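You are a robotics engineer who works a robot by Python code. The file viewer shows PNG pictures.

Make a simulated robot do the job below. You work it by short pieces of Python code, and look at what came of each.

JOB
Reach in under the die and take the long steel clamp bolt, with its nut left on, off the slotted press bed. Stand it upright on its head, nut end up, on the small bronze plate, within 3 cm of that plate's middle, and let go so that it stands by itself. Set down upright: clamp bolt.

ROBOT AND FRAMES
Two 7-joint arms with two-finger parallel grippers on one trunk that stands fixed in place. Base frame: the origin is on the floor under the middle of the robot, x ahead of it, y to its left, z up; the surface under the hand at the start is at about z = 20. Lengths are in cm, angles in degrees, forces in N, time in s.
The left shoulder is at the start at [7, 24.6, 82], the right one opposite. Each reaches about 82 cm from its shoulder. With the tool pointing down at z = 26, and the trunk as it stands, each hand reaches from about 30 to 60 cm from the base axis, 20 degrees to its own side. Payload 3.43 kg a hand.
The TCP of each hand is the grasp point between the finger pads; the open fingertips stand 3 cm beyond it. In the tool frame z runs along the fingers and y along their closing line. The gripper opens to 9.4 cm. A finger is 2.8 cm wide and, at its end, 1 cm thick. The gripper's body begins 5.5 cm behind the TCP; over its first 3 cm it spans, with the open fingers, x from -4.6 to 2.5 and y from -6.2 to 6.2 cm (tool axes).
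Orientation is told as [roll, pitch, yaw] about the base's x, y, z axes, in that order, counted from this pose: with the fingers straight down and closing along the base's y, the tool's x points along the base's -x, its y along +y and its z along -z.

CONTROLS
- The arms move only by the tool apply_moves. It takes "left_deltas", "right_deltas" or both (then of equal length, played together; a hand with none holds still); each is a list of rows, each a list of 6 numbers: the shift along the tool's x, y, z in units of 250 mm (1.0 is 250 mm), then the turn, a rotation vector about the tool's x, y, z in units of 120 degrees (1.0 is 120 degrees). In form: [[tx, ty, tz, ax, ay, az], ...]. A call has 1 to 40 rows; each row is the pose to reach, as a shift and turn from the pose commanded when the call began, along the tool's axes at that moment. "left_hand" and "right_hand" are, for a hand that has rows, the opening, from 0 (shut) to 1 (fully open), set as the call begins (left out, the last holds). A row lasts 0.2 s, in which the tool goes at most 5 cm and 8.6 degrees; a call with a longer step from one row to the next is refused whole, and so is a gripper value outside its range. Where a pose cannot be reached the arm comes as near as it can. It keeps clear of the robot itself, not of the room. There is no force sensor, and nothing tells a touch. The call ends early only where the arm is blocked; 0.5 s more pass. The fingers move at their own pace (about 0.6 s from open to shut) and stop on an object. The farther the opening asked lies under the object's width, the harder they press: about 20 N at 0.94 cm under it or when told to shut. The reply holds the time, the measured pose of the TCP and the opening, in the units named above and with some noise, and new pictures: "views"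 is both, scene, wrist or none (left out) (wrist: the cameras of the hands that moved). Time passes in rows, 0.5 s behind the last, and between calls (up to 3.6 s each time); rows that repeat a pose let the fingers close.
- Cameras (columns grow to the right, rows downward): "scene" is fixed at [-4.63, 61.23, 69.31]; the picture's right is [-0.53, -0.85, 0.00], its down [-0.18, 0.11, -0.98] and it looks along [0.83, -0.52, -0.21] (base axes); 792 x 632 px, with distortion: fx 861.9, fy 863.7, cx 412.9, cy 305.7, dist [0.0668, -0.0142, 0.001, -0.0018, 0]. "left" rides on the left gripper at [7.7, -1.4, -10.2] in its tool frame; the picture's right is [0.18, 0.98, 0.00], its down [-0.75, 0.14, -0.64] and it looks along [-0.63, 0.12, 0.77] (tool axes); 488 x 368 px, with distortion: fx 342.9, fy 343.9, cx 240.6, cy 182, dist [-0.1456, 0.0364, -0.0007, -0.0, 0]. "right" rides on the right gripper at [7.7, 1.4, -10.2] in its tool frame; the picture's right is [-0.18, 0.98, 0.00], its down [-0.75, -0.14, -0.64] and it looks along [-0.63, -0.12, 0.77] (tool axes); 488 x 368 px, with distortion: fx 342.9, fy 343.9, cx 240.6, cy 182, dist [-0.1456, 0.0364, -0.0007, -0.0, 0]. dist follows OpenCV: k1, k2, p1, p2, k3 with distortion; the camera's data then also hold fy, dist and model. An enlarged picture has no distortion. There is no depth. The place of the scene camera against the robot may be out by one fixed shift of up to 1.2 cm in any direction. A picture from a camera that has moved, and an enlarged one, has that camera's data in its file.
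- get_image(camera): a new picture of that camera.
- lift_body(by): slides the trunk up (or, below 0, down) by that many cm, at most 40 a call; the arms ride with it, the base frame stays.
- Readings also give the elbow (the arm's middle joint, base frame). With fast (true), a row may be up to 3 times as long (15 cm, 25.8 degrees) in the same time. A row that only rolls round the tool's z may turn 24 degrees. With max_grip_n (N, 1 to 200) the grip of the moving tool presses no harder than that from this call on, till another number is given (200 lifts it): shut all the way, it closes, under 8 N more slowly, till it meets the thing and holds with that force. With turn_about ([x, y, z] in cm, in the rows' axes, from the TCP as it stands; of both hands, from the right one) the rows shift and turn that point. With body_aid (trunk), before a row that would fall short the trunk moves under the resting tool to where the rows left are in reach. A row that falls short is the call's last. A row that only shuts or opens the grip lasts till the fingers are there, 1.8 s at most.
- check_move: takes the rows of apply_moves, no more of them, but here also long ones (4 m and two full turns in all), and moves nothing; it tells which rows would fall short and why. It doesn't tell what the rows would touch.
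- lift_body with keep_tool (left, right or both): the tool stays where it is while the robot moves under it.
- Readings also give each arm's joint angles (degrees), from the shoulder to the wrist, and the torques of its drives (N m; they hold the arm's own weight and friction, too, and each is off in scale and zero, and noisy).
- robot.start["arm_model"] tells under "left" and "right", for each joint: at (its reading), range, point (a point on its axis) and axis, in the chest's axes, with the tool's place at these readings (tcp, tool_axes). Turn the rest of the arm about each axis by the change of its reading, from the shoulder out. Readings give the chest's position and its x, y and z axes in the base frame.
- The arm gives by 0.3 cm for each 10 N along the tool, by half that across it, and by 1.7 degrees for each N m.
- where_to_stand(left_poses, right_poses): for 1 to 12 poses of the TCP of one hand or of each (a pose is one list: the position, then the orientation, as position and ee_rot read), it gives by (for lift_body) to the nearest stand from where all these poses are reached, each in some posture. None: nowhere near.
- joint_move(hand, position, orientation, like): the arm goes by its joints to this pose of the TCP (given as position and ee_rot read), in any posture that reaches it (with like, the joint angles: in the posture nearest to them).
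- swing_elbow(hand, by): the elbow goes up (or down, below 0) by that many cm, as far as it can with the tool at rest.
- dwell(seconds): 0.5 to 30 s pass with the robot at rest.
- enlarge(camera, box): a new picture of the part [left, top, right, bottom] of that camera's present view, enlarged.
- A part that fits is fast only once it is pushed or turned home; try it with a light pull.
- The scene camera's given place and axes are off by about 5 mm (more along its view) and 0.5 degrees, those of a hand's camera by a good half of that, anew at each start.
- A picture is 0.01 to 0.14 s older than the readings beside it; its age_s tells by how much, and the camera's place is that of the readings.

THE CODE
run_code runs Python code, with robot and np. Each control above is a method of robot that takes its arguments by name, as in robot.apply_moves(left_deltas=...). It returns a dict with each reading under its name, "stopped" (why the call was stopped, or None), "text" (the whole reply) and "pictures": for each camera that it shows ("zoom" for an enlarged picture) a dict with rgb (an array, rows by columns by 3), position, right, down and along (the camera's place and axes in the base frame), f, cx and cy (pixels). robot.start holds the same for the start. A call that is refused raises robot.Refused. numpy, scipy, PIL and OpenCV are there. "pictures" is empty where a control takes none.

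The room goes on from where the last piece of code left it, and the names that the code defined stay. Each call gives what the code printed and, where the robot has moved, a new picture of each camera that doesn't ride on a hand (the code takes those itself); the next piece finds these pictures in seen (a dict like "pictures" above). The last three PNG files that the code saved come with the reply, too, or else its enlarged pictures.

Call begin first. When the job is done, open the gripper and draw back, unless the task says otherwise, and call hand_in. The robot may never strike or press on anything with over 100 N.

Request:
begin()

```text
The code runs in /workdir/runs/start0.
t: 0.0
left_position: [35.94, 38.6, 61.23]
left_ee_rot: [0.0, 0.0, -0.1]
left_opening: 9.39
left_joint angles: [163.0, 14.2, -22.9, 129.5, -3.1, -34.5, -6.9]
left_joint torques: [9.01, -5.23, 1.24, -4.7, 0.04, 0.02, 0.0]
left_elbow: [17.68, 32.6, 107.96]
right_position: [42.31, 1.23, 61.2]
right_ee_rot: [-0.1, 0.0, 0.0]
right_opening: 9.42
right_joint angles: [113.6, 13.6, 64.0, 102.4, 87.4, 79.0, -123.0]
right_joint torques: [13.73, 1.2, 9.87, -2.97, -0.12, -0.07, -0.14]
right_elbow: [33.98, -28.85, 92.19]
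trunk travel left (down, up): [-40.0, 44.0]
chest position: [-0.03, -0.07, 82.05]
chest axes: [[1.0, 0.0, -0.0001], [0.0, 1.0, -0.0001], [0.0001, 0.0001, 1.0]]
at 0 s; pictures: scene
```

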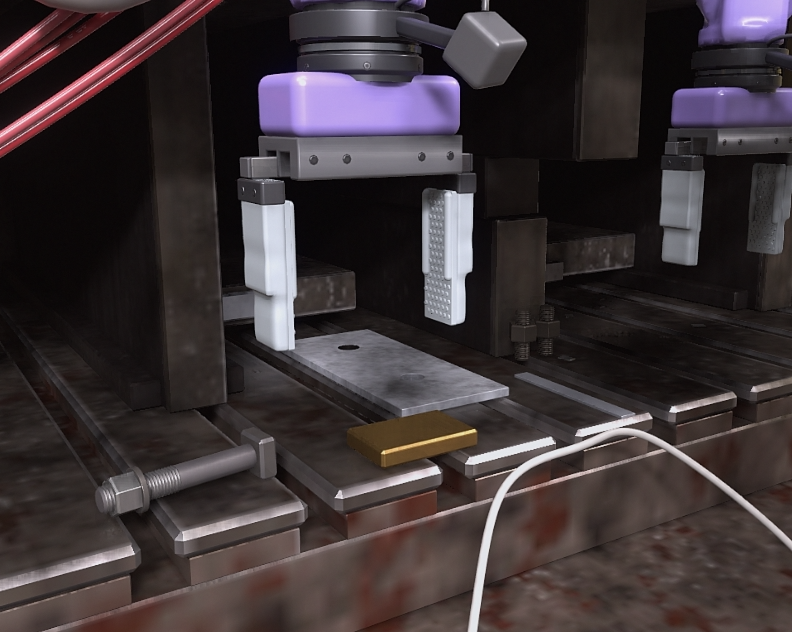

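```python
from PIL import Image
import cv2, json
print(robot.start.keys())
print(robot.start['text'] if 'text' in robot.start else '')
print(robot.start['arm_model'])
for c in ['left','right','scene']:
    r=robot.get_image(camera=c)
    p=r['pictures'][c]
    print({k:v for k,v in p.items() if k!='rgb'})
    Image.fromarray(p['rgb']).resize((p['rgb'].shape[1]*2,p['rgb'].shape[0]*2),Image.LANCZOS).save(f'{c}.png')
```

```text
dict_keys(['stopped', 'text', 't', 'left_position', 'left_ee_rot', 'left_opening', 'left_joint angles', 'left_joint torques', 'left_elbow', 'right_position', 'right_ee_rot', 'right_opening', 'right_joint angles', 'right_joint torques', 'right_elbow', 'trunk travel left (down, up)', 'chest position', 'chest axes', 'pictures', 'arm_model'])
t: 0.0
left_position: [35.94, 38.6, 61.23]
left_ee_rot: [0.0, 0.0, -0.1]
left_opening: 9.39
left_joint angles: [163.0, 14.2, -22.9, 129.5, -3.1, -34.5, -6.9]
left_joint torques: [9.01, -5.23, 1.24, -4.7, 0.04, 0.02, 0.0]
left_elbow: [17.68, 32.6, 107.96]
right_position: [42.31, 1.23, 61.2]
right_ee_rot: [-0.1, 0.0, 0.0]
right_opening: 9.42
right_joint angles: [113.6, 13.6, 64.0, 102.4, 87.4, 79.0, -123.0]
right_joint torques: [13.73, 1.2, 9.87, -2.97, -0.12, -0.07, -0.14]
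right_elbow: [33.98, -28.85, 92.19]
trunk travel left (down, up): [-40.0, 44.0]
chest position: [-0.03, -0.07, 82.05]
chest axes: [[1.0, 0.0, -0.0001], [0.0, 1.0, -0.0001], [0.0001, 0.0001, 1.0]]
{'left': {'at': [162.98, 14.18, -22.86, 129.53, -3.06, -34.48, -6.92], 'range': [[-66.0, 170.0], [-23.0, 147.0], [-147.0, 147.0], [2.0, 144.0], [-164.0, 164.0], [-164.0, 164.0], [-172.0, 172.0]], 'point': [[6.99, 17.7, 0.01], [6.99, 24.62, 0.01], [9.45, 26.75, 8.06], [17.73, 32.83, 25.78], [25.11, 35.54, 17.93], [35.97, 38.6, -1.81], [35.97, 38.6, -7.31]], 'axis': [[0.0, -1.0, -0.0001], [-0.9562, 0.0, 0.2926], [-0.2837, -0.2449, -0.9271], [-0.4376, 0.8934, -0.1021], [-0.4776, -0.1347, 0.8682], [0.1043, -0.8597, 0.5001], [0.0, -0.0001, 1.0]], 'slides': [False, False, False, False, False, False, False], 'tcp': [35.97, 38.61, -20.81], 'tool_axes': [[-1.0, 0.0, 0.0], [0.0, 1.0, 0.0001], [0.0, 0.0001, -1.0]]}, 'right': {'at': [113.62, 13.64, 64.03, 102.43, 87.4, 79.03, -123.03], 'range': [[-66.0, 170.0], [-23.0, 147.0], [-147.0, 147.0], [2.0, 144.0], [-164.0, 164.0], [-164.0, 164.0], [-172.0, 172.0]], 'point': [[6.99, -17.72, 0.01], [6.99, -24.64, 0.0], [14.72, -26.69, 3.39], [33.86, -28.88, 10.34], [38.49, -19.33, 7.07], [42.35, 1.23, -1.86], [42.35, 1.23, -7.36]], 'axis': [[0.0, -1.0, -0.0001], [0.4008, 0.0001, -0.9161], [0.8903, -0.2359, 0.3895], [-0.2657, 0.4255, 0.8651], [0.1695, 0.904, -0.3926], [-0.7257, 0.4721, -0.5004], [0.0005, 0.0002, -1.0]], 'slides': [False, False, False, False, False, False, False], 'tcp': [42.36, 1.23, -20.86], 'tool_axes': [[-1.0, -0.0001, -0.0005], [-0.0001, 1.0, 0.0002], [0.0005, 0.0002, -1.0]]}}
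{'position': array([28.2 , 37.18, 71.3 ]), 'right': array([-1.843e-01,  9.829e-01,  7.000e-04]), 'down': array([0.7536, 0.1409, 0.642 ]), 'along': array([ 0.631 ,  0.119 , -0.7666]), 'f': 342.9, 'cx': 240.6, 'cy': 182.0, 'fy': 343.9, 'dist': array([-0.1456,  0.0364, -0.0007, -0.    ,  0.    ]), 'model': 'radial', 'age_s': 0.04}
{'position': array([34.66,  2.61, 71.35]), 'right': array([ 0.186 ,  0.9825, -0.0018]), 'down': array([ 0.7538, -0.1416,  0.6417]), 'along': array([ 0.6302, -0.1208, -0.7669]), 'f': 342.9, 'cx': 240.6, 'cy': 182.0, 'fy': 343.9, 'dist': array([-0.1456,  0.0364, -0.0007, -0.    ,  0.    ]), 'model': 'radial', 'age_s': 0.051}
{'position': array([-4.63, 61.23, 69.31]), 'right': array([-0.533 , -0.8461,  0.    ]), 'down': array([-0.1783,  0.1123, -0.9775]), 'along': array([ 0.8271, -0.5211, -0.2107]), 'f': 861.9, 'cx': 412.9, 'cy': 305.7, 'fy': 863.7, 'dist': array([ 0.0668, -0.0142,  0.001 , -0.0018,  0.    ]), 'model': 'radial', 'age_s': 0.09}
at 0 s; pictures: left.png, right.png, scene.png
```

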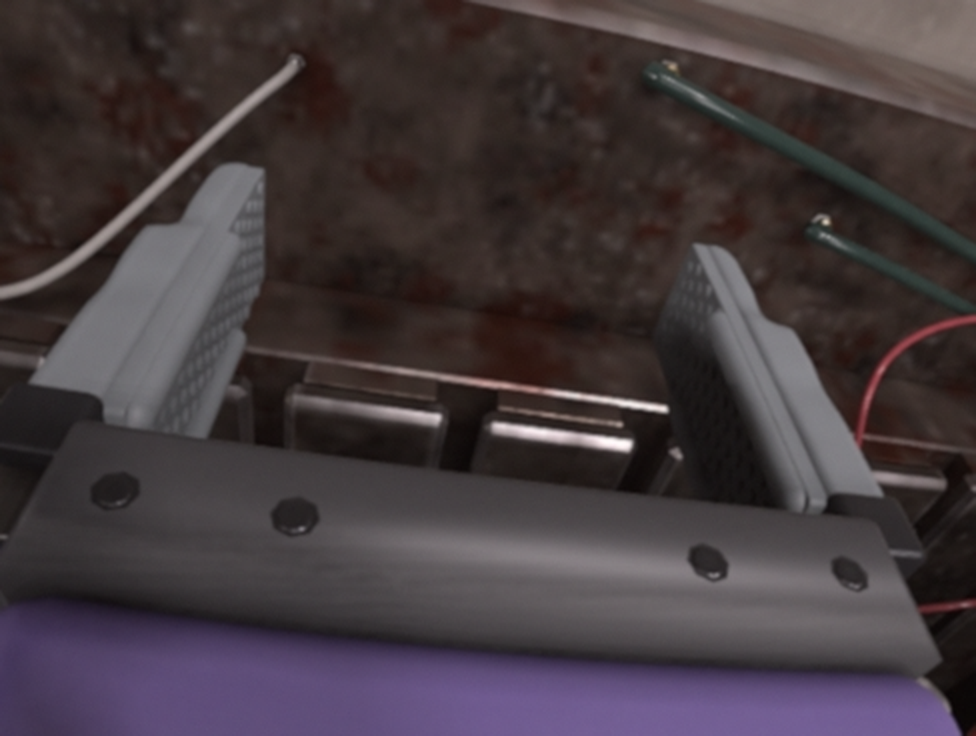

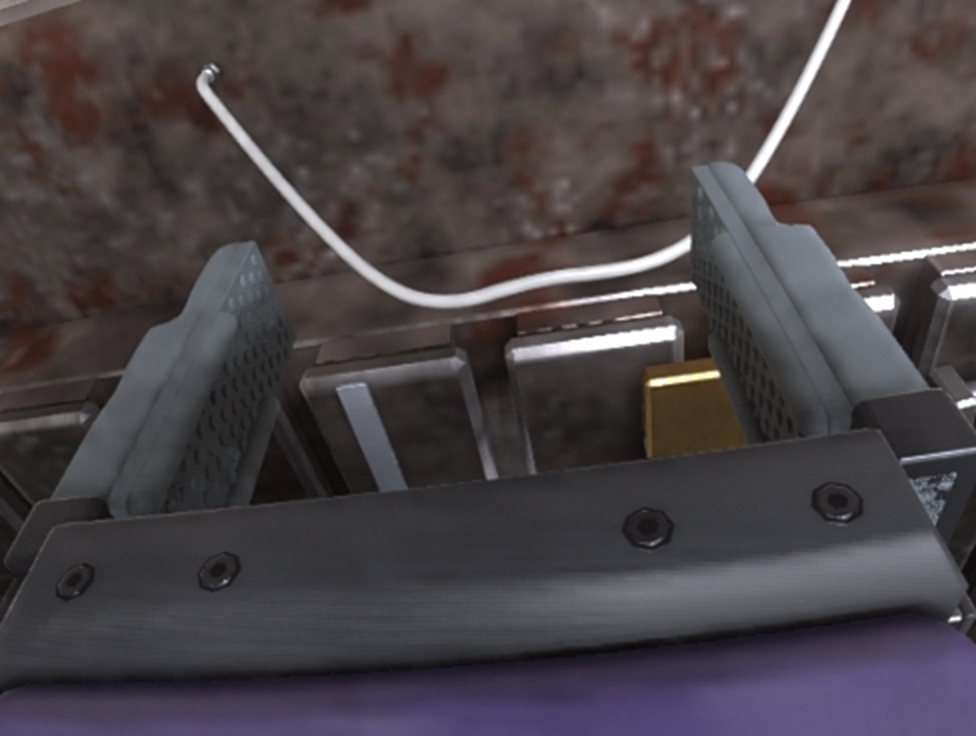

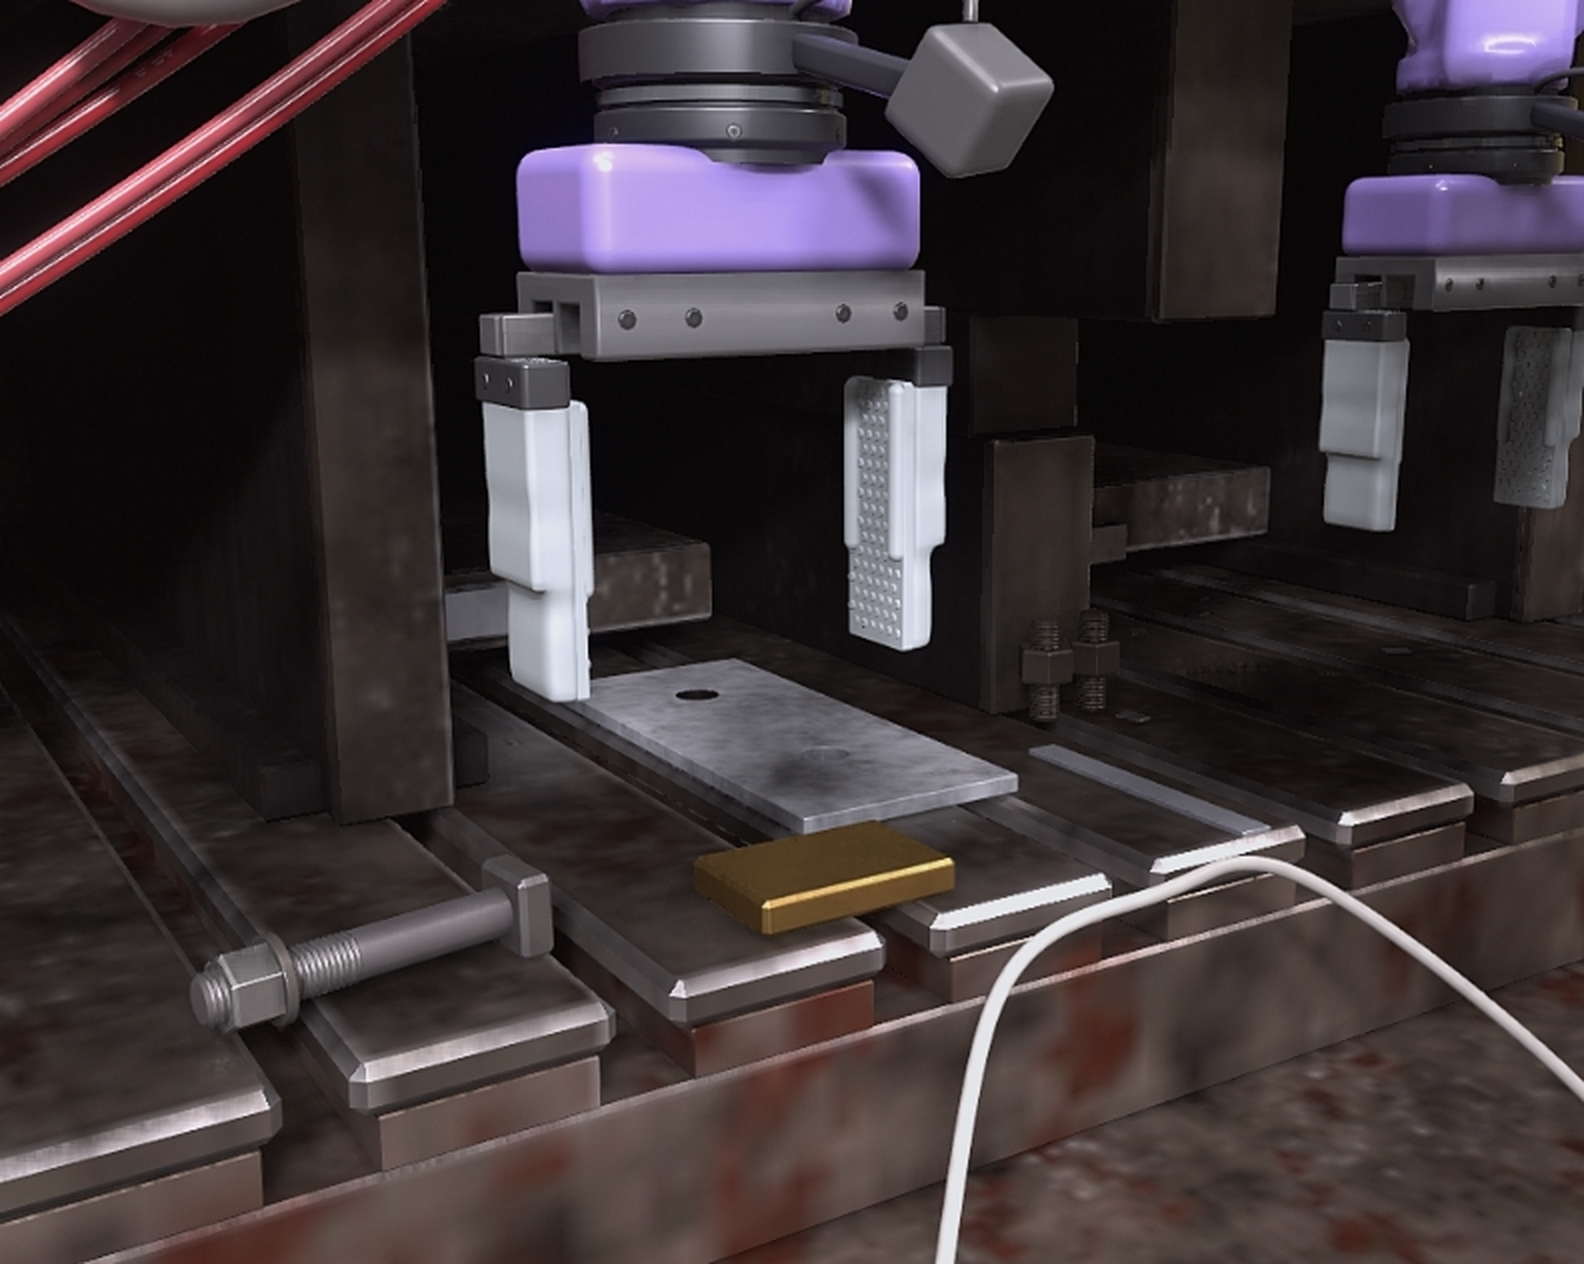

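```python
from scipy.spatial.transform import Rotation as Rot
def K(p): return np.array([[p['f'],0,p['cx']],[0,p.get('fy',p['f']),p['cy']],[0,0,1.]])
def D(p): return np.array(p.get('dist',np.zeros(5)),float) if p.get('dist') is not None else np.zeros(5)
def ray(p,u,v):
    n=cv2.undistortPointsIter(np.array([[[u,v]]],float),K(p),D(p),None,None,(3,100,1e-9))[0,0]
    d=n[0]*np.array(p['right'])+n[1]*np.array(p['down'])+np.array(p['along'])
    return np.array(p['position'],float),d/np.linalg.norm(d)
def proj(p,X):
    X=np.atleast_2d(np.array(X,float))-np.array(p['position'])
    C=X@np.array([p['right'],p['down'],p['along']]).T
    return cv2.projectPoints(C,np.zeros(3),np.zeros(3),K(p),D(p))[0][:,0]
def onz(p,u,v,z):
    o,d=ray(p,u,v); return o+d*(z-o[2])/d[2]
def onplane(p,u,v,ax,val):
    o,d=ray(p,u,v); return o+d*(val-o[ax])/d[ax]
def tri(*obs):
    A=np.zeros((3,3));b=np.zeros(3);rs=[]
    for p,u,v in obs:
        o,d=ray(p,u,v);M=np.eye(3)-np.outer(d,d);A+=M;b+=M@o;rs.append((o,M))
    X=np.linalg.solve(A,b)
    return X,[round(float(np.linalg.norm(M@(X-o))),2) for o,M in rs]
np.set_printoptions(precision=2,suppress=True)
P0={c:robot.get_image(camera=c)['pictures'][c] for c in ['left','right','scene']}
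S=P0['scene']
print('plate corner',tri((S,954/2,862/2),(P0['right'],648/2,378/2)))
print('strip',tri((S,1268/2,828/2),(P0['right'],336/2,386/2)))
print('bed corner',tri((S,1298/2,828/2),(P0['right'],305/2,388/2)))
def zoom(cam,box,name,gain=None):
    r=robot.enlarge(camera=cam,box=box); p=r['pictures']['zoom']
    im=p['rgb']
    if gain: im=(255*(im/255.)**gain).astype(np.uint8)
    Image.fromarray(im).save(name); return p
Z1=zoom('scene',[70,390,310,560],'z1.png')
Z2=zoom('scene',[320,370,520,500],'z2.png')
print({k:v for k,v in Z1.items() if k!='rgb'},Z1['rgb'].shape)
Image.fromarray((255*(S['rgb']/255.)**0.45).astype(np.uint8)).resize((1584,1264),Image.LANCZOS).save('sb.png')
```

```text
plate corner (array([66.75,  8.05, 36.32]), [0.02, 0.02])
strip (array([ 64.76, -13.8 ,  34.81]), [0.02, 0.02])
bed corner (array([ 64.84, -16.36,  34.35]), [0.09, 0.09])
{'position': array([-4.63, 61.23, 69.31]), 'right': array([-0.53, -0.85,  0.  ]), 'down': array([-0.18,  0.11, -0.98]), 'along': array([ 0.83, -0.52, -0.21]), 'f': 2885.9, 'cx': 1133.4, 'cy': -244.3, 'age_s': 0.09} (632, 792, 3)
at 0 s; pictures: z1.png, z2.png, sb.png
```

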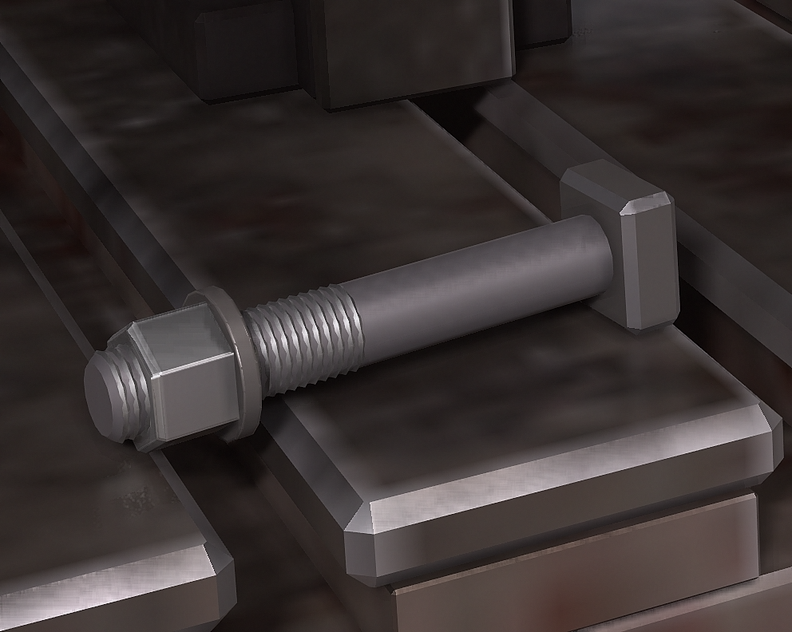

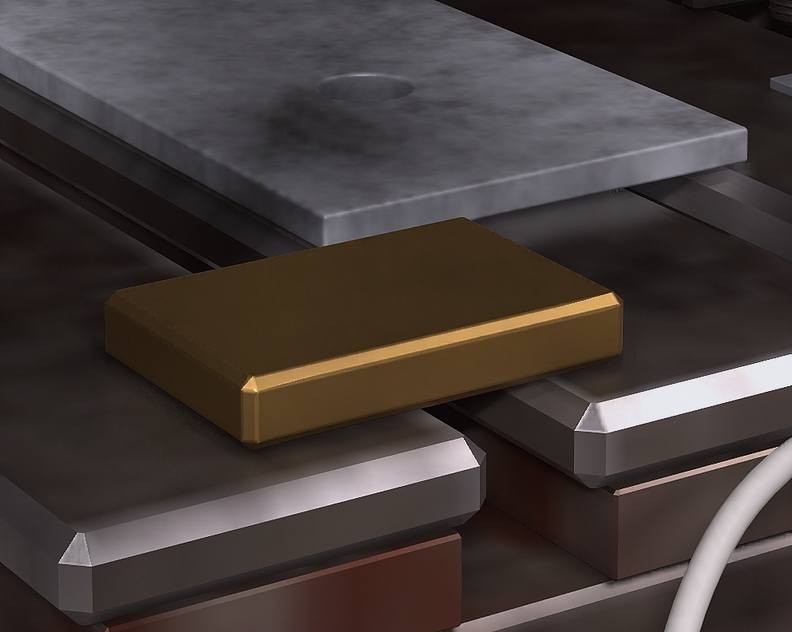

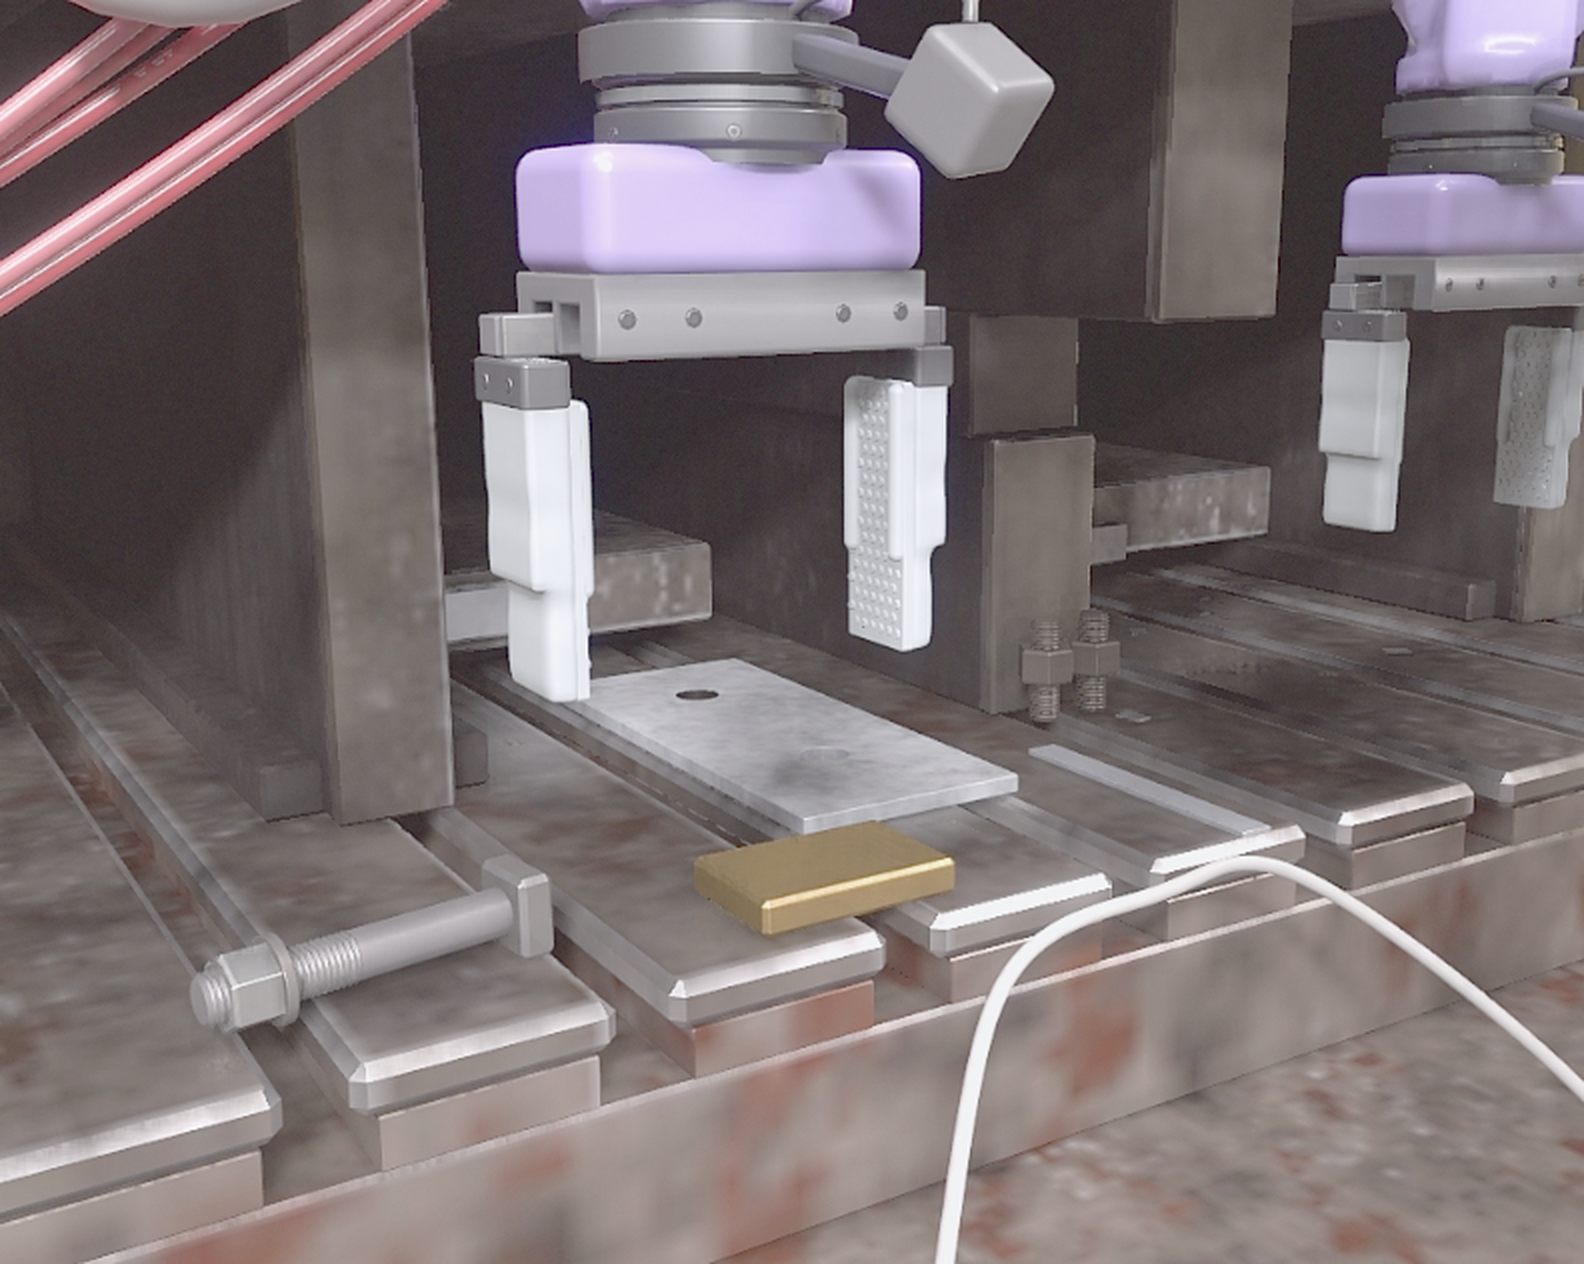

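```python
zb=34.6
for n,(u,v,z) in dict(tip=(100,395,zb+2.1),headbot_near=(635,335,zb),headbot_near2=(675,328,zb),shankhead=(597,255,zb+2.2),nut=(190,385,zb+2.1),post1=(330,110,zb),post2=(515,78,zb),bedc1=(370,503,zb),bedc2=(760,400,zb)).items():
    print(n,onz(Z1,u,v,z))
for u,v in [(110,293),(252,378),(618,292),(466,218)]:
    print('plate',onz(Z2,u,v,36.5))
for u,v in [(990,712),(1520,620),(1045,722),(340,825),(452,806),(804,832),(1018,792)]:
    print('s',u,v,onz(S,u/2,v/2,zb))
for u,v in [(415,65),(415,0),(1290,20),(1155,320),(1275,315)]:
    print([onplane(S,u/2,v/2,0,x) for x in (70,80,90)])
```

```text
tip [70.05 46.48 36.7 ]
headbot_near [70.72 31.17 34.6 ]
headbot_near2 [70.57 29.96 34.6 ]
shankhead [72.   31.75 36.8 ]
nut [69.42 44.3  36.7 ]
post1 [95.46 32.71 34.6 ]
post2 [95.35 25.72 34.6 ]
bedc1 [64.36 41.16 34.6 ]
bedc2 [64.66 29.95 34.6 ]
plate [74.31 19.84 36.5 ]
plate [66.85 19.7  36.5 ]
plate [66.94  8.01 36.5 ]
plate [74.31  8.09 36.5 ]
s 990 712 [ 94.73 -15.97  34.6 ]
s 1520 620 [ 94.22 -77.14  34.6 ]
s 1045 722 [ 90.4  -17.72  34.6 ]
s 340 825 [95.56 32.8  34.6 ]
s 452 806 [95.32 25.89 34.6 ]
s 804 832 [79.32  9.88 34.6 ]
s 1018 792 [78.51 -5.76 34.6 ]
[array([70.  , 34.82, 76.38]), array([80.  , 31.28, 77.33]), array([90.  , 27.74, 78.27])]
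[array([70.  , 34.66, 78.98]), array([80.  , 31.1 , 80.27]), array([90.  , 27.54, 81.57])]
[array([ 70.  , -17.37,  81.4 ]), array([ 80.  , -27.9 ,  83.02]), array([ 90.  , -38.44,  84.64])]
[array([70.  , -8.02, 64.74]), array([ 80.  , -17.3 ,  64.13]), array([ 90.  , -26.58,  63.51])]
[array([ 70.  , -17.61,  64.77]), array([ 80.  , -28.17,  64.17]), array([ 90.  , -38.73,  63.56])]
at 0 s; pictures: none, as the robot has not moved
```

```python
R0=np.diag([-1.,1,-1])
def RofE(e): return Rot.from_euler('xyz',e,degrees=True).as_matrix()@R0
def EofR(R): return Rot.from_matrix(R@R0.T).as_euler('xyz',degrees=True)
last=dict(robot.start)
CMD={h:(np.array(robot.start[h+'_position'],float),RofE(robot.start[h+'_ee_rot'])) for h in ['left','right']}
def sync(h,r=None):
    r=r or last
    CMD[h]=(np.array(r[h+'_position'],float),RofE(r[h+'_ee_rot']))
def rows_for(h,wps,step=3.0,ang=6.0,hold=0):
    p0,Rs=CMD[h]; pa,Ra=p0,Rs; rows=[]
    for pb,Rb in wps:
        pb=np.array(pb,float)
        rv=Rot.from_matrix(Ra.T@Rb).as_rotvec()
        n=int(max(1,np.ceil(np.linalg.norm(pb-pa)/step),np.ceil(np.degrees(np.linalg.norm(rv))/ang)))
        for i in range(1,n+1):
            s=i/n; p=pa+(pb-pa)*s; R=Ra@Rot.from_rotvec(rv*s).as_matrix()
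            rows.append(list(Rs.T@(p-p0)/25.)+list(np.degrees(Rot.from_matrix(Rs.T@R).as_rotvec())/120.))
        pa,Ra=pb,Rb
    rows+= [rows[-1]]*hold
    return [[float(x) for x in r] for r in rows]
def show(r,h):
    print('t',r['t'],'stopped',r['stopped'],{k[len(h)+1:]:r[k] for k in r if k.startswith(h+'_')},'chest',r['chest position'])
def move(h,wps,step=3.0,ang=6.0,hold=0,grip=None,**kw):
    global last
    rows=rows_for(h,wps,step,ang,hold)
    a={h+'_deltas':rows}
    if grip is not None: a[h+'_hand']=grip
    r=robot.apply_moves(**a,**kw); last=r
    CMD[h]=(np.array(wps[-1][0],float),wps[-1][1])
    err=np.linalg.norm(np.array(r[h+'_position'])-CMD[h][0])
    show(r,h)
    if r['stopped'] or err>0.8: print('!!! err',err,r['text'])
    return r
def check(h,wps,step=3.0,ang=6.0):
    r=robot.check_move(**{h+'_deltas':rows_for(h,wps,step,ang)}); print(r['text']); return r
def snap(c,name=None,gain=0.6,rot=False,sc=2):
    p=robot.get_image(camera=c)['pictures'][c]
    im=(255*(p['rgb']/255.)**gain).astype(np.uint8)
    im=Image.fromarray(im).resize((im.shape[1]*sc,im.shape[0]*sc),Image.LANCZOS)
    if rot: im=im.rotate(180)
    im.save(name or c+'.png'); return p
check('left',[([43,38.6,64],RofE([0,-40,0]))])
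check('left',[([44,38.6,68],RofE([0,-70,0]))])
check('right',[([45,1.2,64],RofE([0,-40,0]))])
check('right',[([46,1.2,68],RofE([0,-70,0]))])
```

```text
every row is in reach
left hand would fall short: row 9, 10, 11, 12 (row 9: joint 4 at its end (1 is at the shoulder); short by 0.7 cm and 6.0 degrees; the last pose is in reach with the trunk moved by 5.0 cm; with body_aid the robot looks for a place from which the rows are in reach)
every row is in reach
every row is in reach
at 0 s; pictures: scene
```

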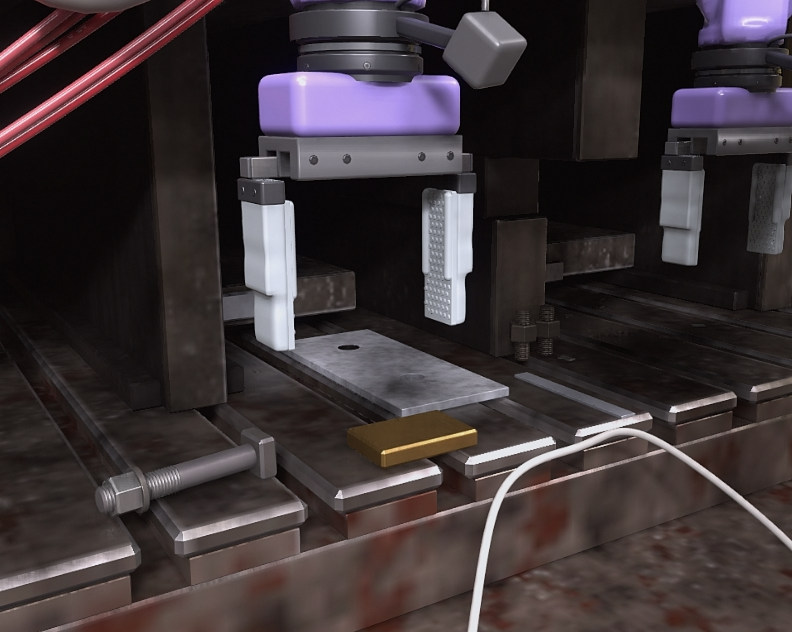

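```python
move('left',[([43,38.6,64],RofE([0,-40,0]))])
L1=snap('left','l1.png',rot=True)
move('right',[([45,1.2,64],RofE([0,-40,0]))])
R1=snap('right','r1.png',rot=True)
move('right',[([46,1.2,68],RofE([0,-75,0]))])
R2=snap('right','r2.png',rot=True)
```

```text
t 3.2 stopped None {'position': [42.87, 38.55, 64.0], 'ee_rot': [0.0, -39.8, -0.1], 'opening': 9.39, 'joint angles': [162.0, 7.0, -29.5, 138.7, 129.6, -29.1, -139.7], 'joint torques': [8.18, -3.96, -0.41, -4.18, 0.32, -0.35, -0.02], 'elbow': [18.25, 29.77, 108.34]} chest [-0.03, -0.07, 82.09]
t 5.2 stopped None {'position': [45.05, 1.22, 64.08], 'ee_rot': [0.2, -40.2, 0.1], 'opening': 9.42, 'joint angles': [127.7, 7.1, 56.2, 119.9, 48.7, 73.1, -81.7], 'joint torques': [11.33, 1.89, 8.07, -3.64, -0.71, 0.09, -0.03], 'elbow': [30.95, -25.59, 98.53]} chest [-0.03, -0.07, 82.09]
t 7.0 stopped None {'position': [45.96, 1.19, 67.88], 'ee_rot': [0.1, -74.8, 0.1], 'opening': 9.42, 'joint angles': [138.5, -12.1, 47.8, 125.0, 19.0, 94.5, -57.2], 'joint torques': [9.88, 4.97, 5.42, -3.74, -0.7, 0.43, 0.0], 'elbow': [26.99, -16.14, 101.67]} chest [-0.03, -0.06, 82.09]
at 7 s; pictures: scene, l1.png, r1.png, r2.png
```

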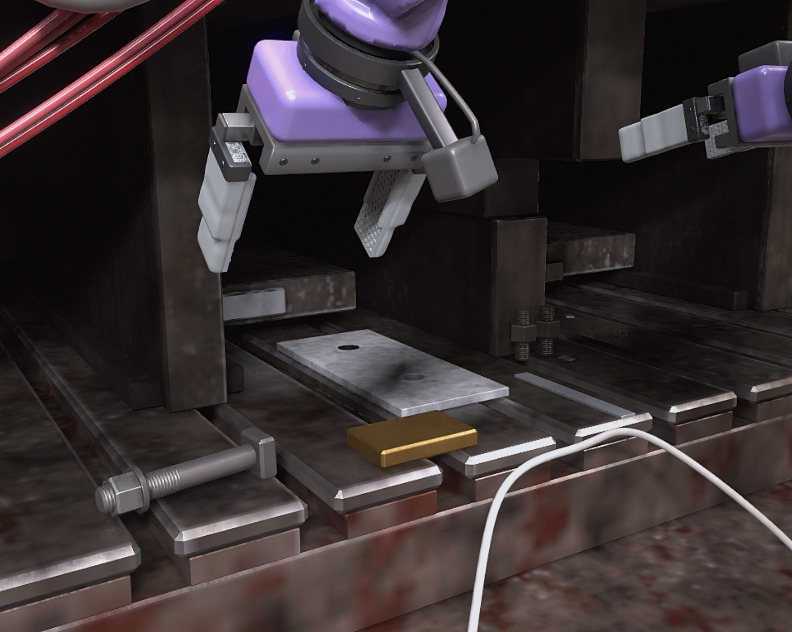

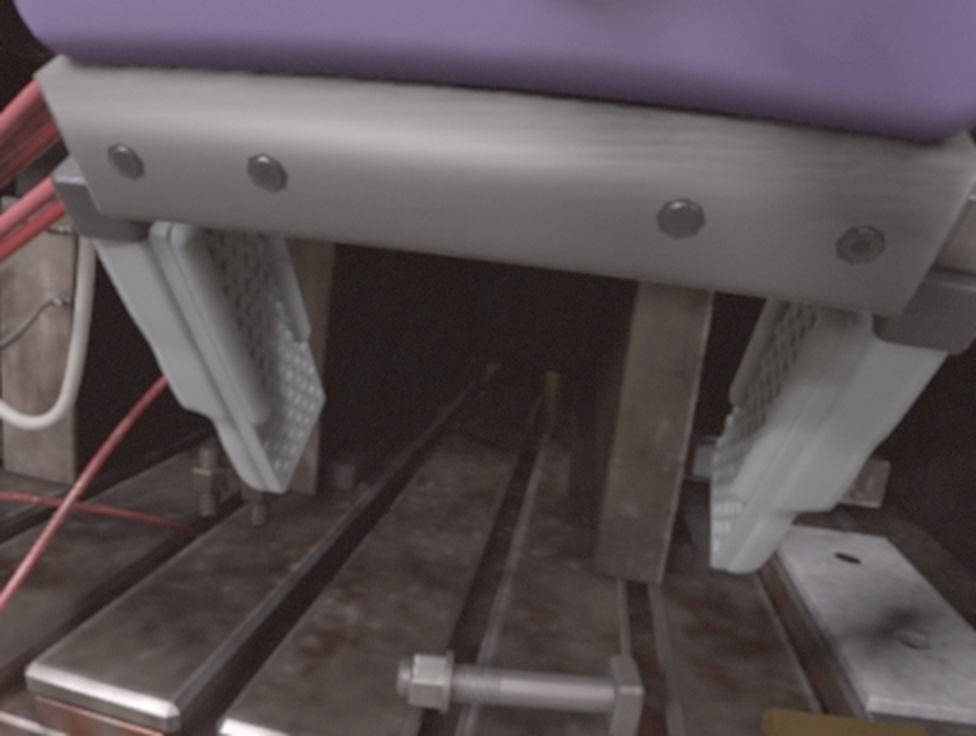

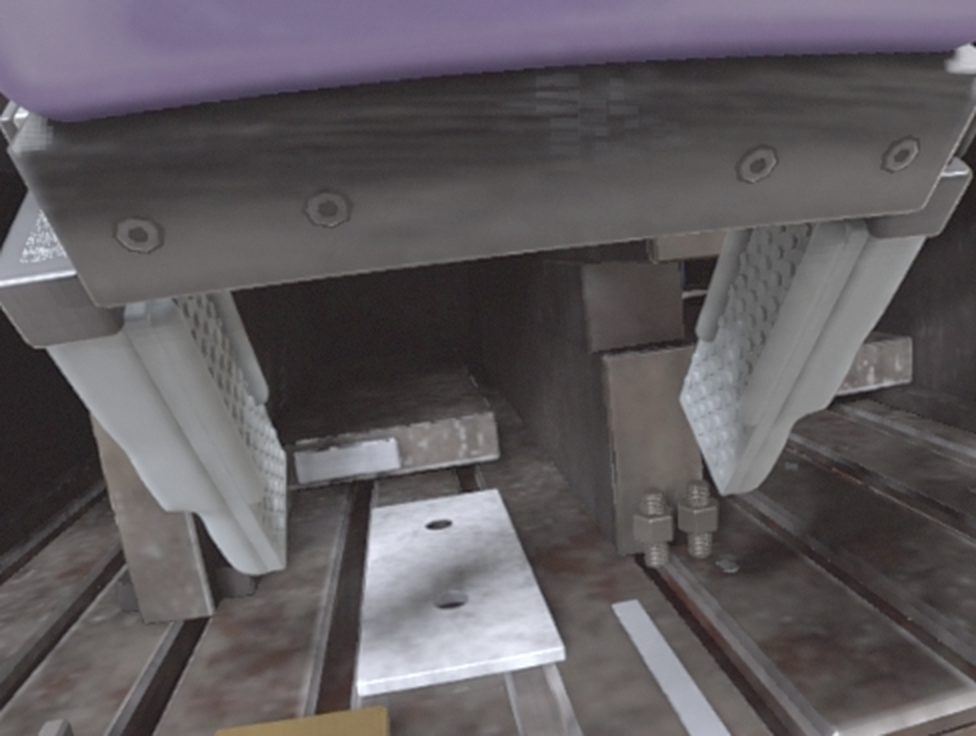

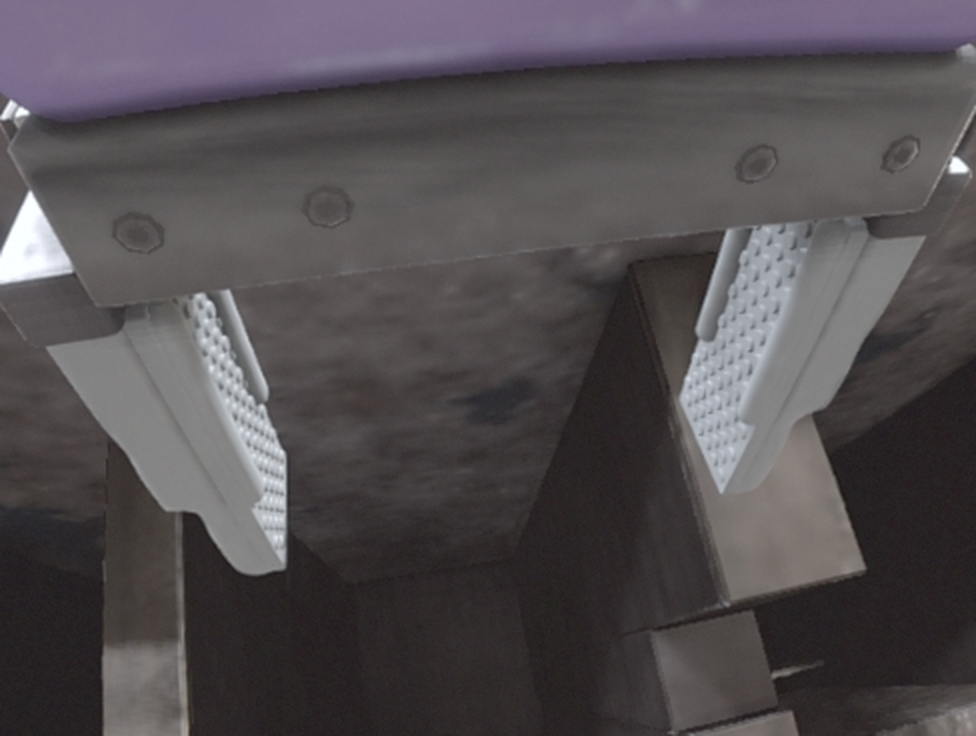

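```python
def ur(u,v): return ((976-u)/2-0.5,(736-v)/2-0.5)   # rotated 2x -> raw
def u2(u,v): return (u/2-0.5,v/2-0.5)
X,e=tri((S,*u2(1157,320)),(R2,*ur(728,605))); print(X,e)
print(tri((S,*u2(1275,315)),(R2,*ur(865,572))))
print('ceil',onplane(R2,*ur(632,262),0,X[0]))
print('head top',tri((Z1,630,212),(L1,*ur(618,688))))
print('tip',tri((Z1,100,395),(L1,*ur(400,680))))
print('post',tri((Z1,330,110),(L1,*ur(597,575))))
move('right',[([44,1.2,72],RofE([0,-100,0]))])
R3=snap('right','r3.png',rot=True)
```

```text
[ 76.22 -13.89  64.48] [0.06, 0.06]
(array([ 74.94, -22.73,  64.53]), [0.01, 0.01])
ceil [ 76.22 -14.34  89.3 ]
head top (array([72.08, 30.87, 38.12]), [0.28, 0.28])
tip (array([71.77, 46.14, 35.95]), [0.0, 0.0])
post (array([98.98, 31.69, 33.36]), [0.02, 0.02])
t 9.2 stopped None {'position': [44.09, 1.21, 71.83], 'ee_rot': [179.1, -79.9, -179.1], 'opening': 9.42, 'joint angles': [130.2, -16.4, 46.5, 124.5, -20.3, 141.1, -80.5], 'joint torques': [9.98, 3.8, 5.92, -2.92, -0.51, 0.16, -0.16], 'elbow': [29.14, -14.63, 98.05]} chest [0.05, 0.06, 82.04]
at 9 s; pictures: scene, r3.png
```

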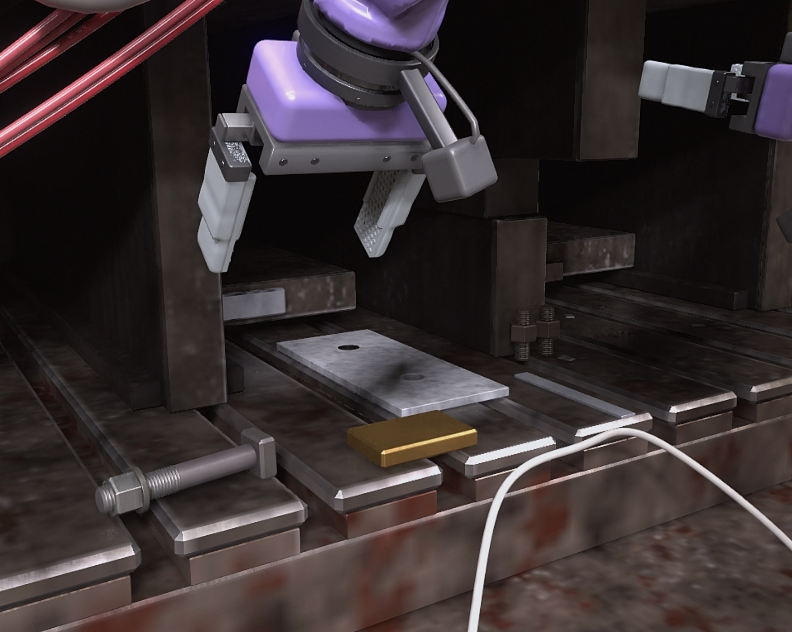

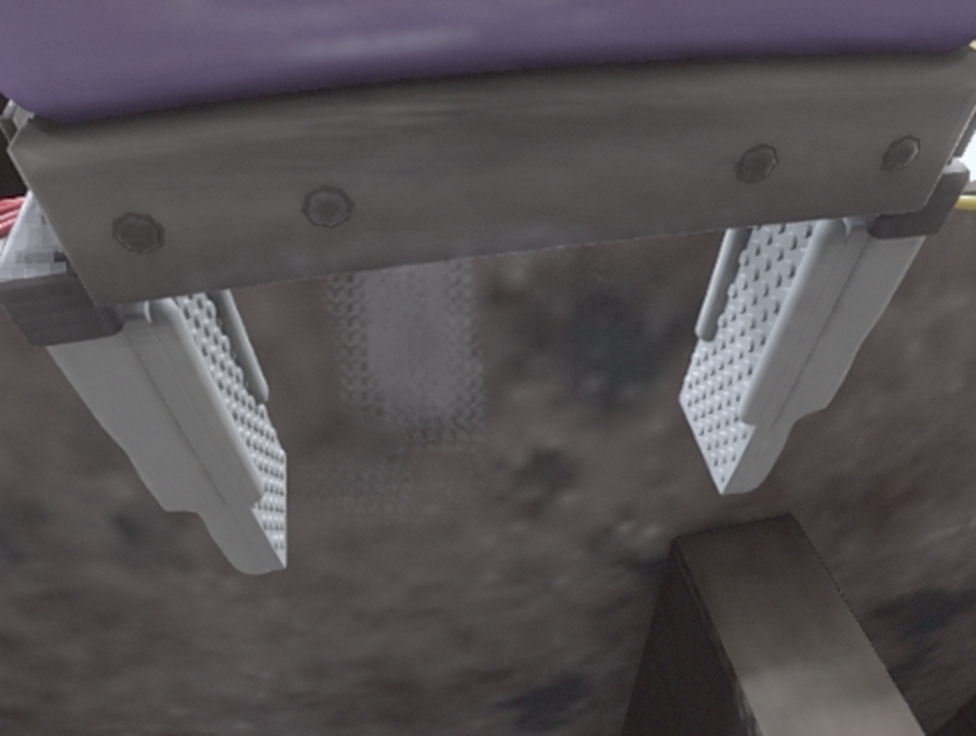

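```python
for uv in [(500,255),(5,200),(970,205),(970,150),(5,170)]:
    print(onz(R3,*ur(*uv),89.3))
wp=[([44,3,68],RofE([0,-65,45]))]
check('right',wp)
```

```text
[51.42 -2.2  89.3 ]
[45.79 17.64 89.3 ]
[ 51.33 -28.11  89.3 ]
[ 48.11 -26.64  89.3 ]
[44.6  17.12 89.3 ]
every row is in reach
at 9 s; pictures: scene
```

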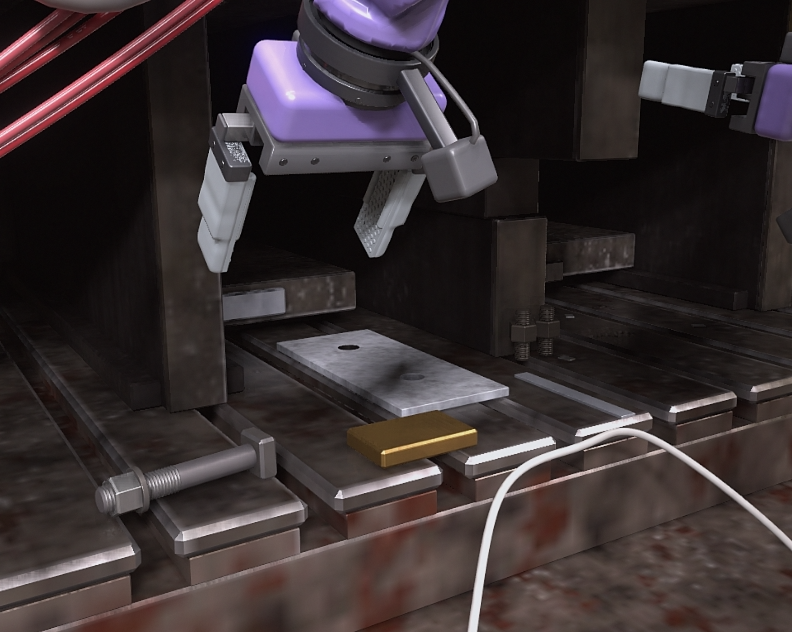

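```python
move('right',wp)
R4=snap('right','r4.png',rot=True)
wp=[([44,3,63],RofE([0,-40,45]))]
move('right',wp)
R5=snap('right','r5.png',rot=True)
```

```text
t 11.7 stopped None {'position': [43.87, 3.11, 68.03], 'ee_rot': [0.4, -65.2, 44.5], 'opening': 9.42, 'joint angles': [125.8, 27.5, 47.6, 134.7, -7.7, 48.7, -72.9], 'joint torques': [11.28, 0.17, 8.66, -2.54, -0.63, 0.14, -0.09], 'elbow': [29.66, -36.12, 96.17]} chest [0.04, 0.06, 82.02]
t 13.2 stopped None {'position': [44.05, 2.85, 62.94], 'ee_rot': [0.4, -40.3, 44.8], 'opening': 9.42, 'joint angles': [139.7, 7.5, 39.9, 124.6, 37.4, 21.6, -77.3], 'joint torques': [11.22, 1.72, 6.65, -4.61, -0.37, 0.04, -0.09], 'elbow': [27.46, -26.5, 102.44]} chest [0.05, 0.04, 82.02]
at 13 s; pictures: scene, r4.png, r5.png
```

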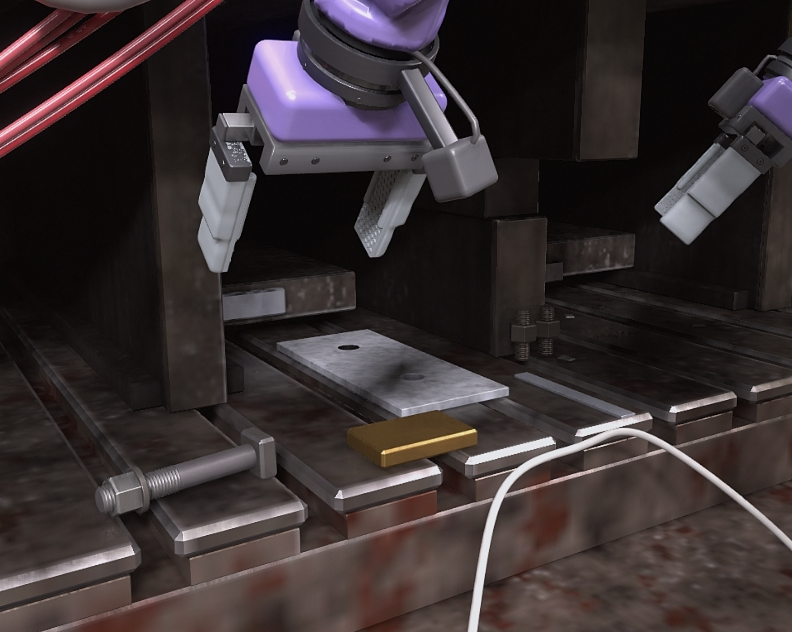

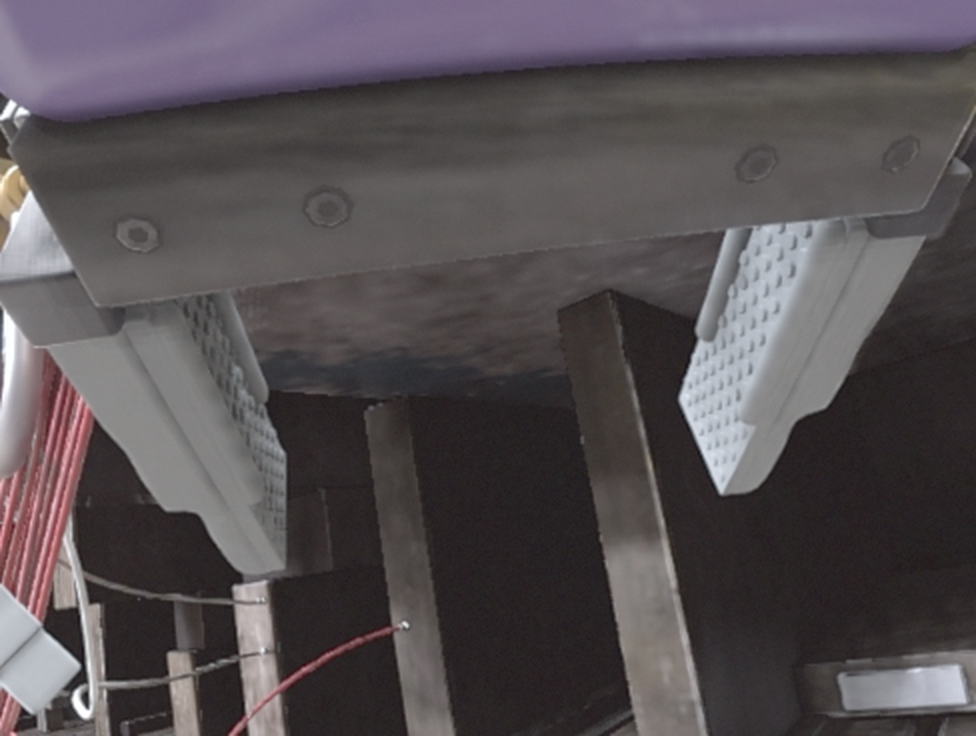

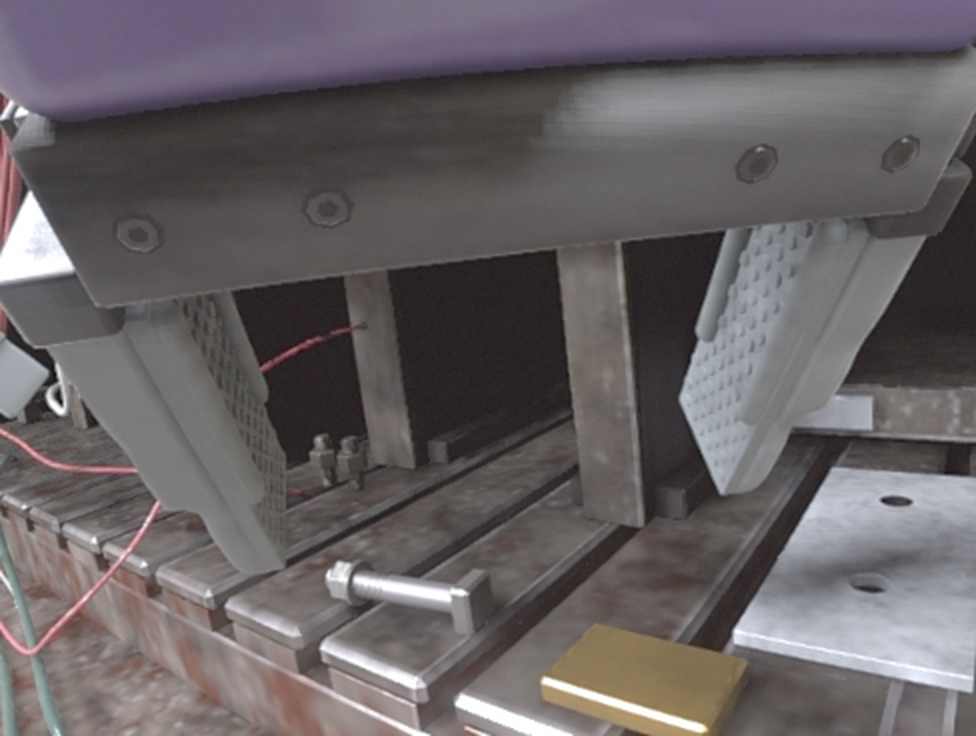

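```python
def plane(p,a,b):
    o,d1=ray(p,*a);_,d2=ray(p,*b);n=np.cross(d1,d2);return o,n/np.linalg.norm(n)
def hit(p,uv,pl):
    o,d=ray(p,*uv);return o+d*((pl[0]-o)@pl[1])/(d@pl[1])
pl=plane(R4,ur(95,420),ur(15,720))
print('red',[hit(S,uv,pl) for uv in [(222,0),(110,80),(0,155)]])
print('white hose',tri((S,85,12),(R4,*ur(10,475))))
# white cable: curve matching
sc=[(473,630),(480,570),(492,512),(510,480),(535,460),(575,447),(600,438),(625,431),(650,437),(700,470),(790,545)]
cr=np.array([(845,0),(800,95),(752,178),(690,243),(640,265),(560,278),(500,292),(445,302),(400,290),(340,248),(270,170),(205,90)])
cr=np.vstack([np.linspace(cr[i],cr[i+1],20) for i in range(len(cr)-1)])
for uv in sc:
    res=[tri((S,*uv),(P0['right'],*u2(*c))) for c in cr]
    b=min(res,key=lambda x:x[1][0]); print(uv,b)
print('cable foot',onz(P0['left'],*u2(297,62),20),'green',onz(P0['left'],*u2(668,68),20),onz(P0['left'],*u2(822,222),20))
print('head',tri((Z1,630,212),(R5,*ur(455,590))),tri((Z1,672,203),(R5,*ur(470,594))))
print('plate',tri((Z2,110,293),(R5,*ur(597,626))),tri((Z2,250,380),(R5,*ur(543,678))),tri((Z2,618,292),(R5,*ur(712,728))),tri((Z2,466,218),(R5,*ur(745,660))))
AM=robot.start['arm_model']
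def fk(h,q,chest=(0,0,82.05)):
    m=AM[h];R=np.eye(3);t=np.zeros(3);pts=[]
    for i in range(7):
        a=np.array(m['axis'][i]);a=a/np.linalg.norm(a);p=np.array(m['point'][i])
        pts.append(R@p+t)
        Ri=Rot.from_rotvec(a*np.radians(q[i]-m['at'][i])).as_matrix()
        t=t+R@(p-Ri@p);R=R@Ri
    return R@np.array(m['tcp'])+t+chest,R@np.array(m['tool_axes']).T,np.array(pts)+chest
p,R,pts=fk('left',last['left_joint angles']);print(p,EofR(R),pts)
```

```text
red [array([50.04, 40.83, 76.46]), array([50.42, 47.87, 71.48]), array([50.8 , 54.12, 67.17])]
white hose (array([47.3 , 49.59, 75.16]), [0.28, 0.28])
(473, 630) (array([48.04, 22.09, 27.54]), [0.0, 0.0])
(480, 570) (array([51.38, 18.91, 30.43]), [0.02, 0.02])
(492, 512) (array([55.33, 14.65, 33.21]), [0.0, 0.0])
(510, 480) (array([56.01, 12.02, 35.55]), [0.0, 0.0])
(535, 460) (array([50.72, 13.5 , 39.72]), [0.02, 0.02])
(575, 447) (array([57.68,  2.2 , 36.29]), [0.01, 0.01])
(600, 438) (array([57.85, -1.46, 36.48]), [0.0, 0.0])
(625, 431) (array([57.44, -4.67, 36.76]), [0.01, 0.01])
(650, 437) (array([56.31, -7.3 , 35.93]), [0.0, 0.0])
(700, 470) (array([ 53.15, -11.69,  32.37]), [0.03, 0.03])
(790, 545) (array([ 46.52, -18.41,  24.86]), [0.06, 0.06])
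cable foot [44.53 26.47 20.  ] green [39.94 53.36 20.  ] [49.3  70.99 20.  ]
head (array([71.4 , 31.05, 38.59]), [0.39, 0.39]) (array([71.6 , 29.63, 38.48]), [0.36, 0.36])
plate (array([74.61, 19.78, 36.57]), [0.19, 0.19]) (array([67.03, 19.81, 36.67]), [0.28, 0.28]) (array([67.28,  7.92, 36.59]), [0.24, 0.24]) (array([74.38,  8.2 , 36.74]), [0.26, 0.26])
[42.98 38.59 63.94] [ -0.05 -39.7   -0.09] [[  6.99  17.7   82.06]
 [  6.99  24.62  82.06]
 [  9.77  25.52  90.24]
 [ 18.66  29.05 108.35]
 [ 24.21  32.99  99.57]
 [ 30.85  38.62  78.56]
 [ 34.36  38.61  74.33]]
at 13 s; pictures: none, as the robot has not moved
```

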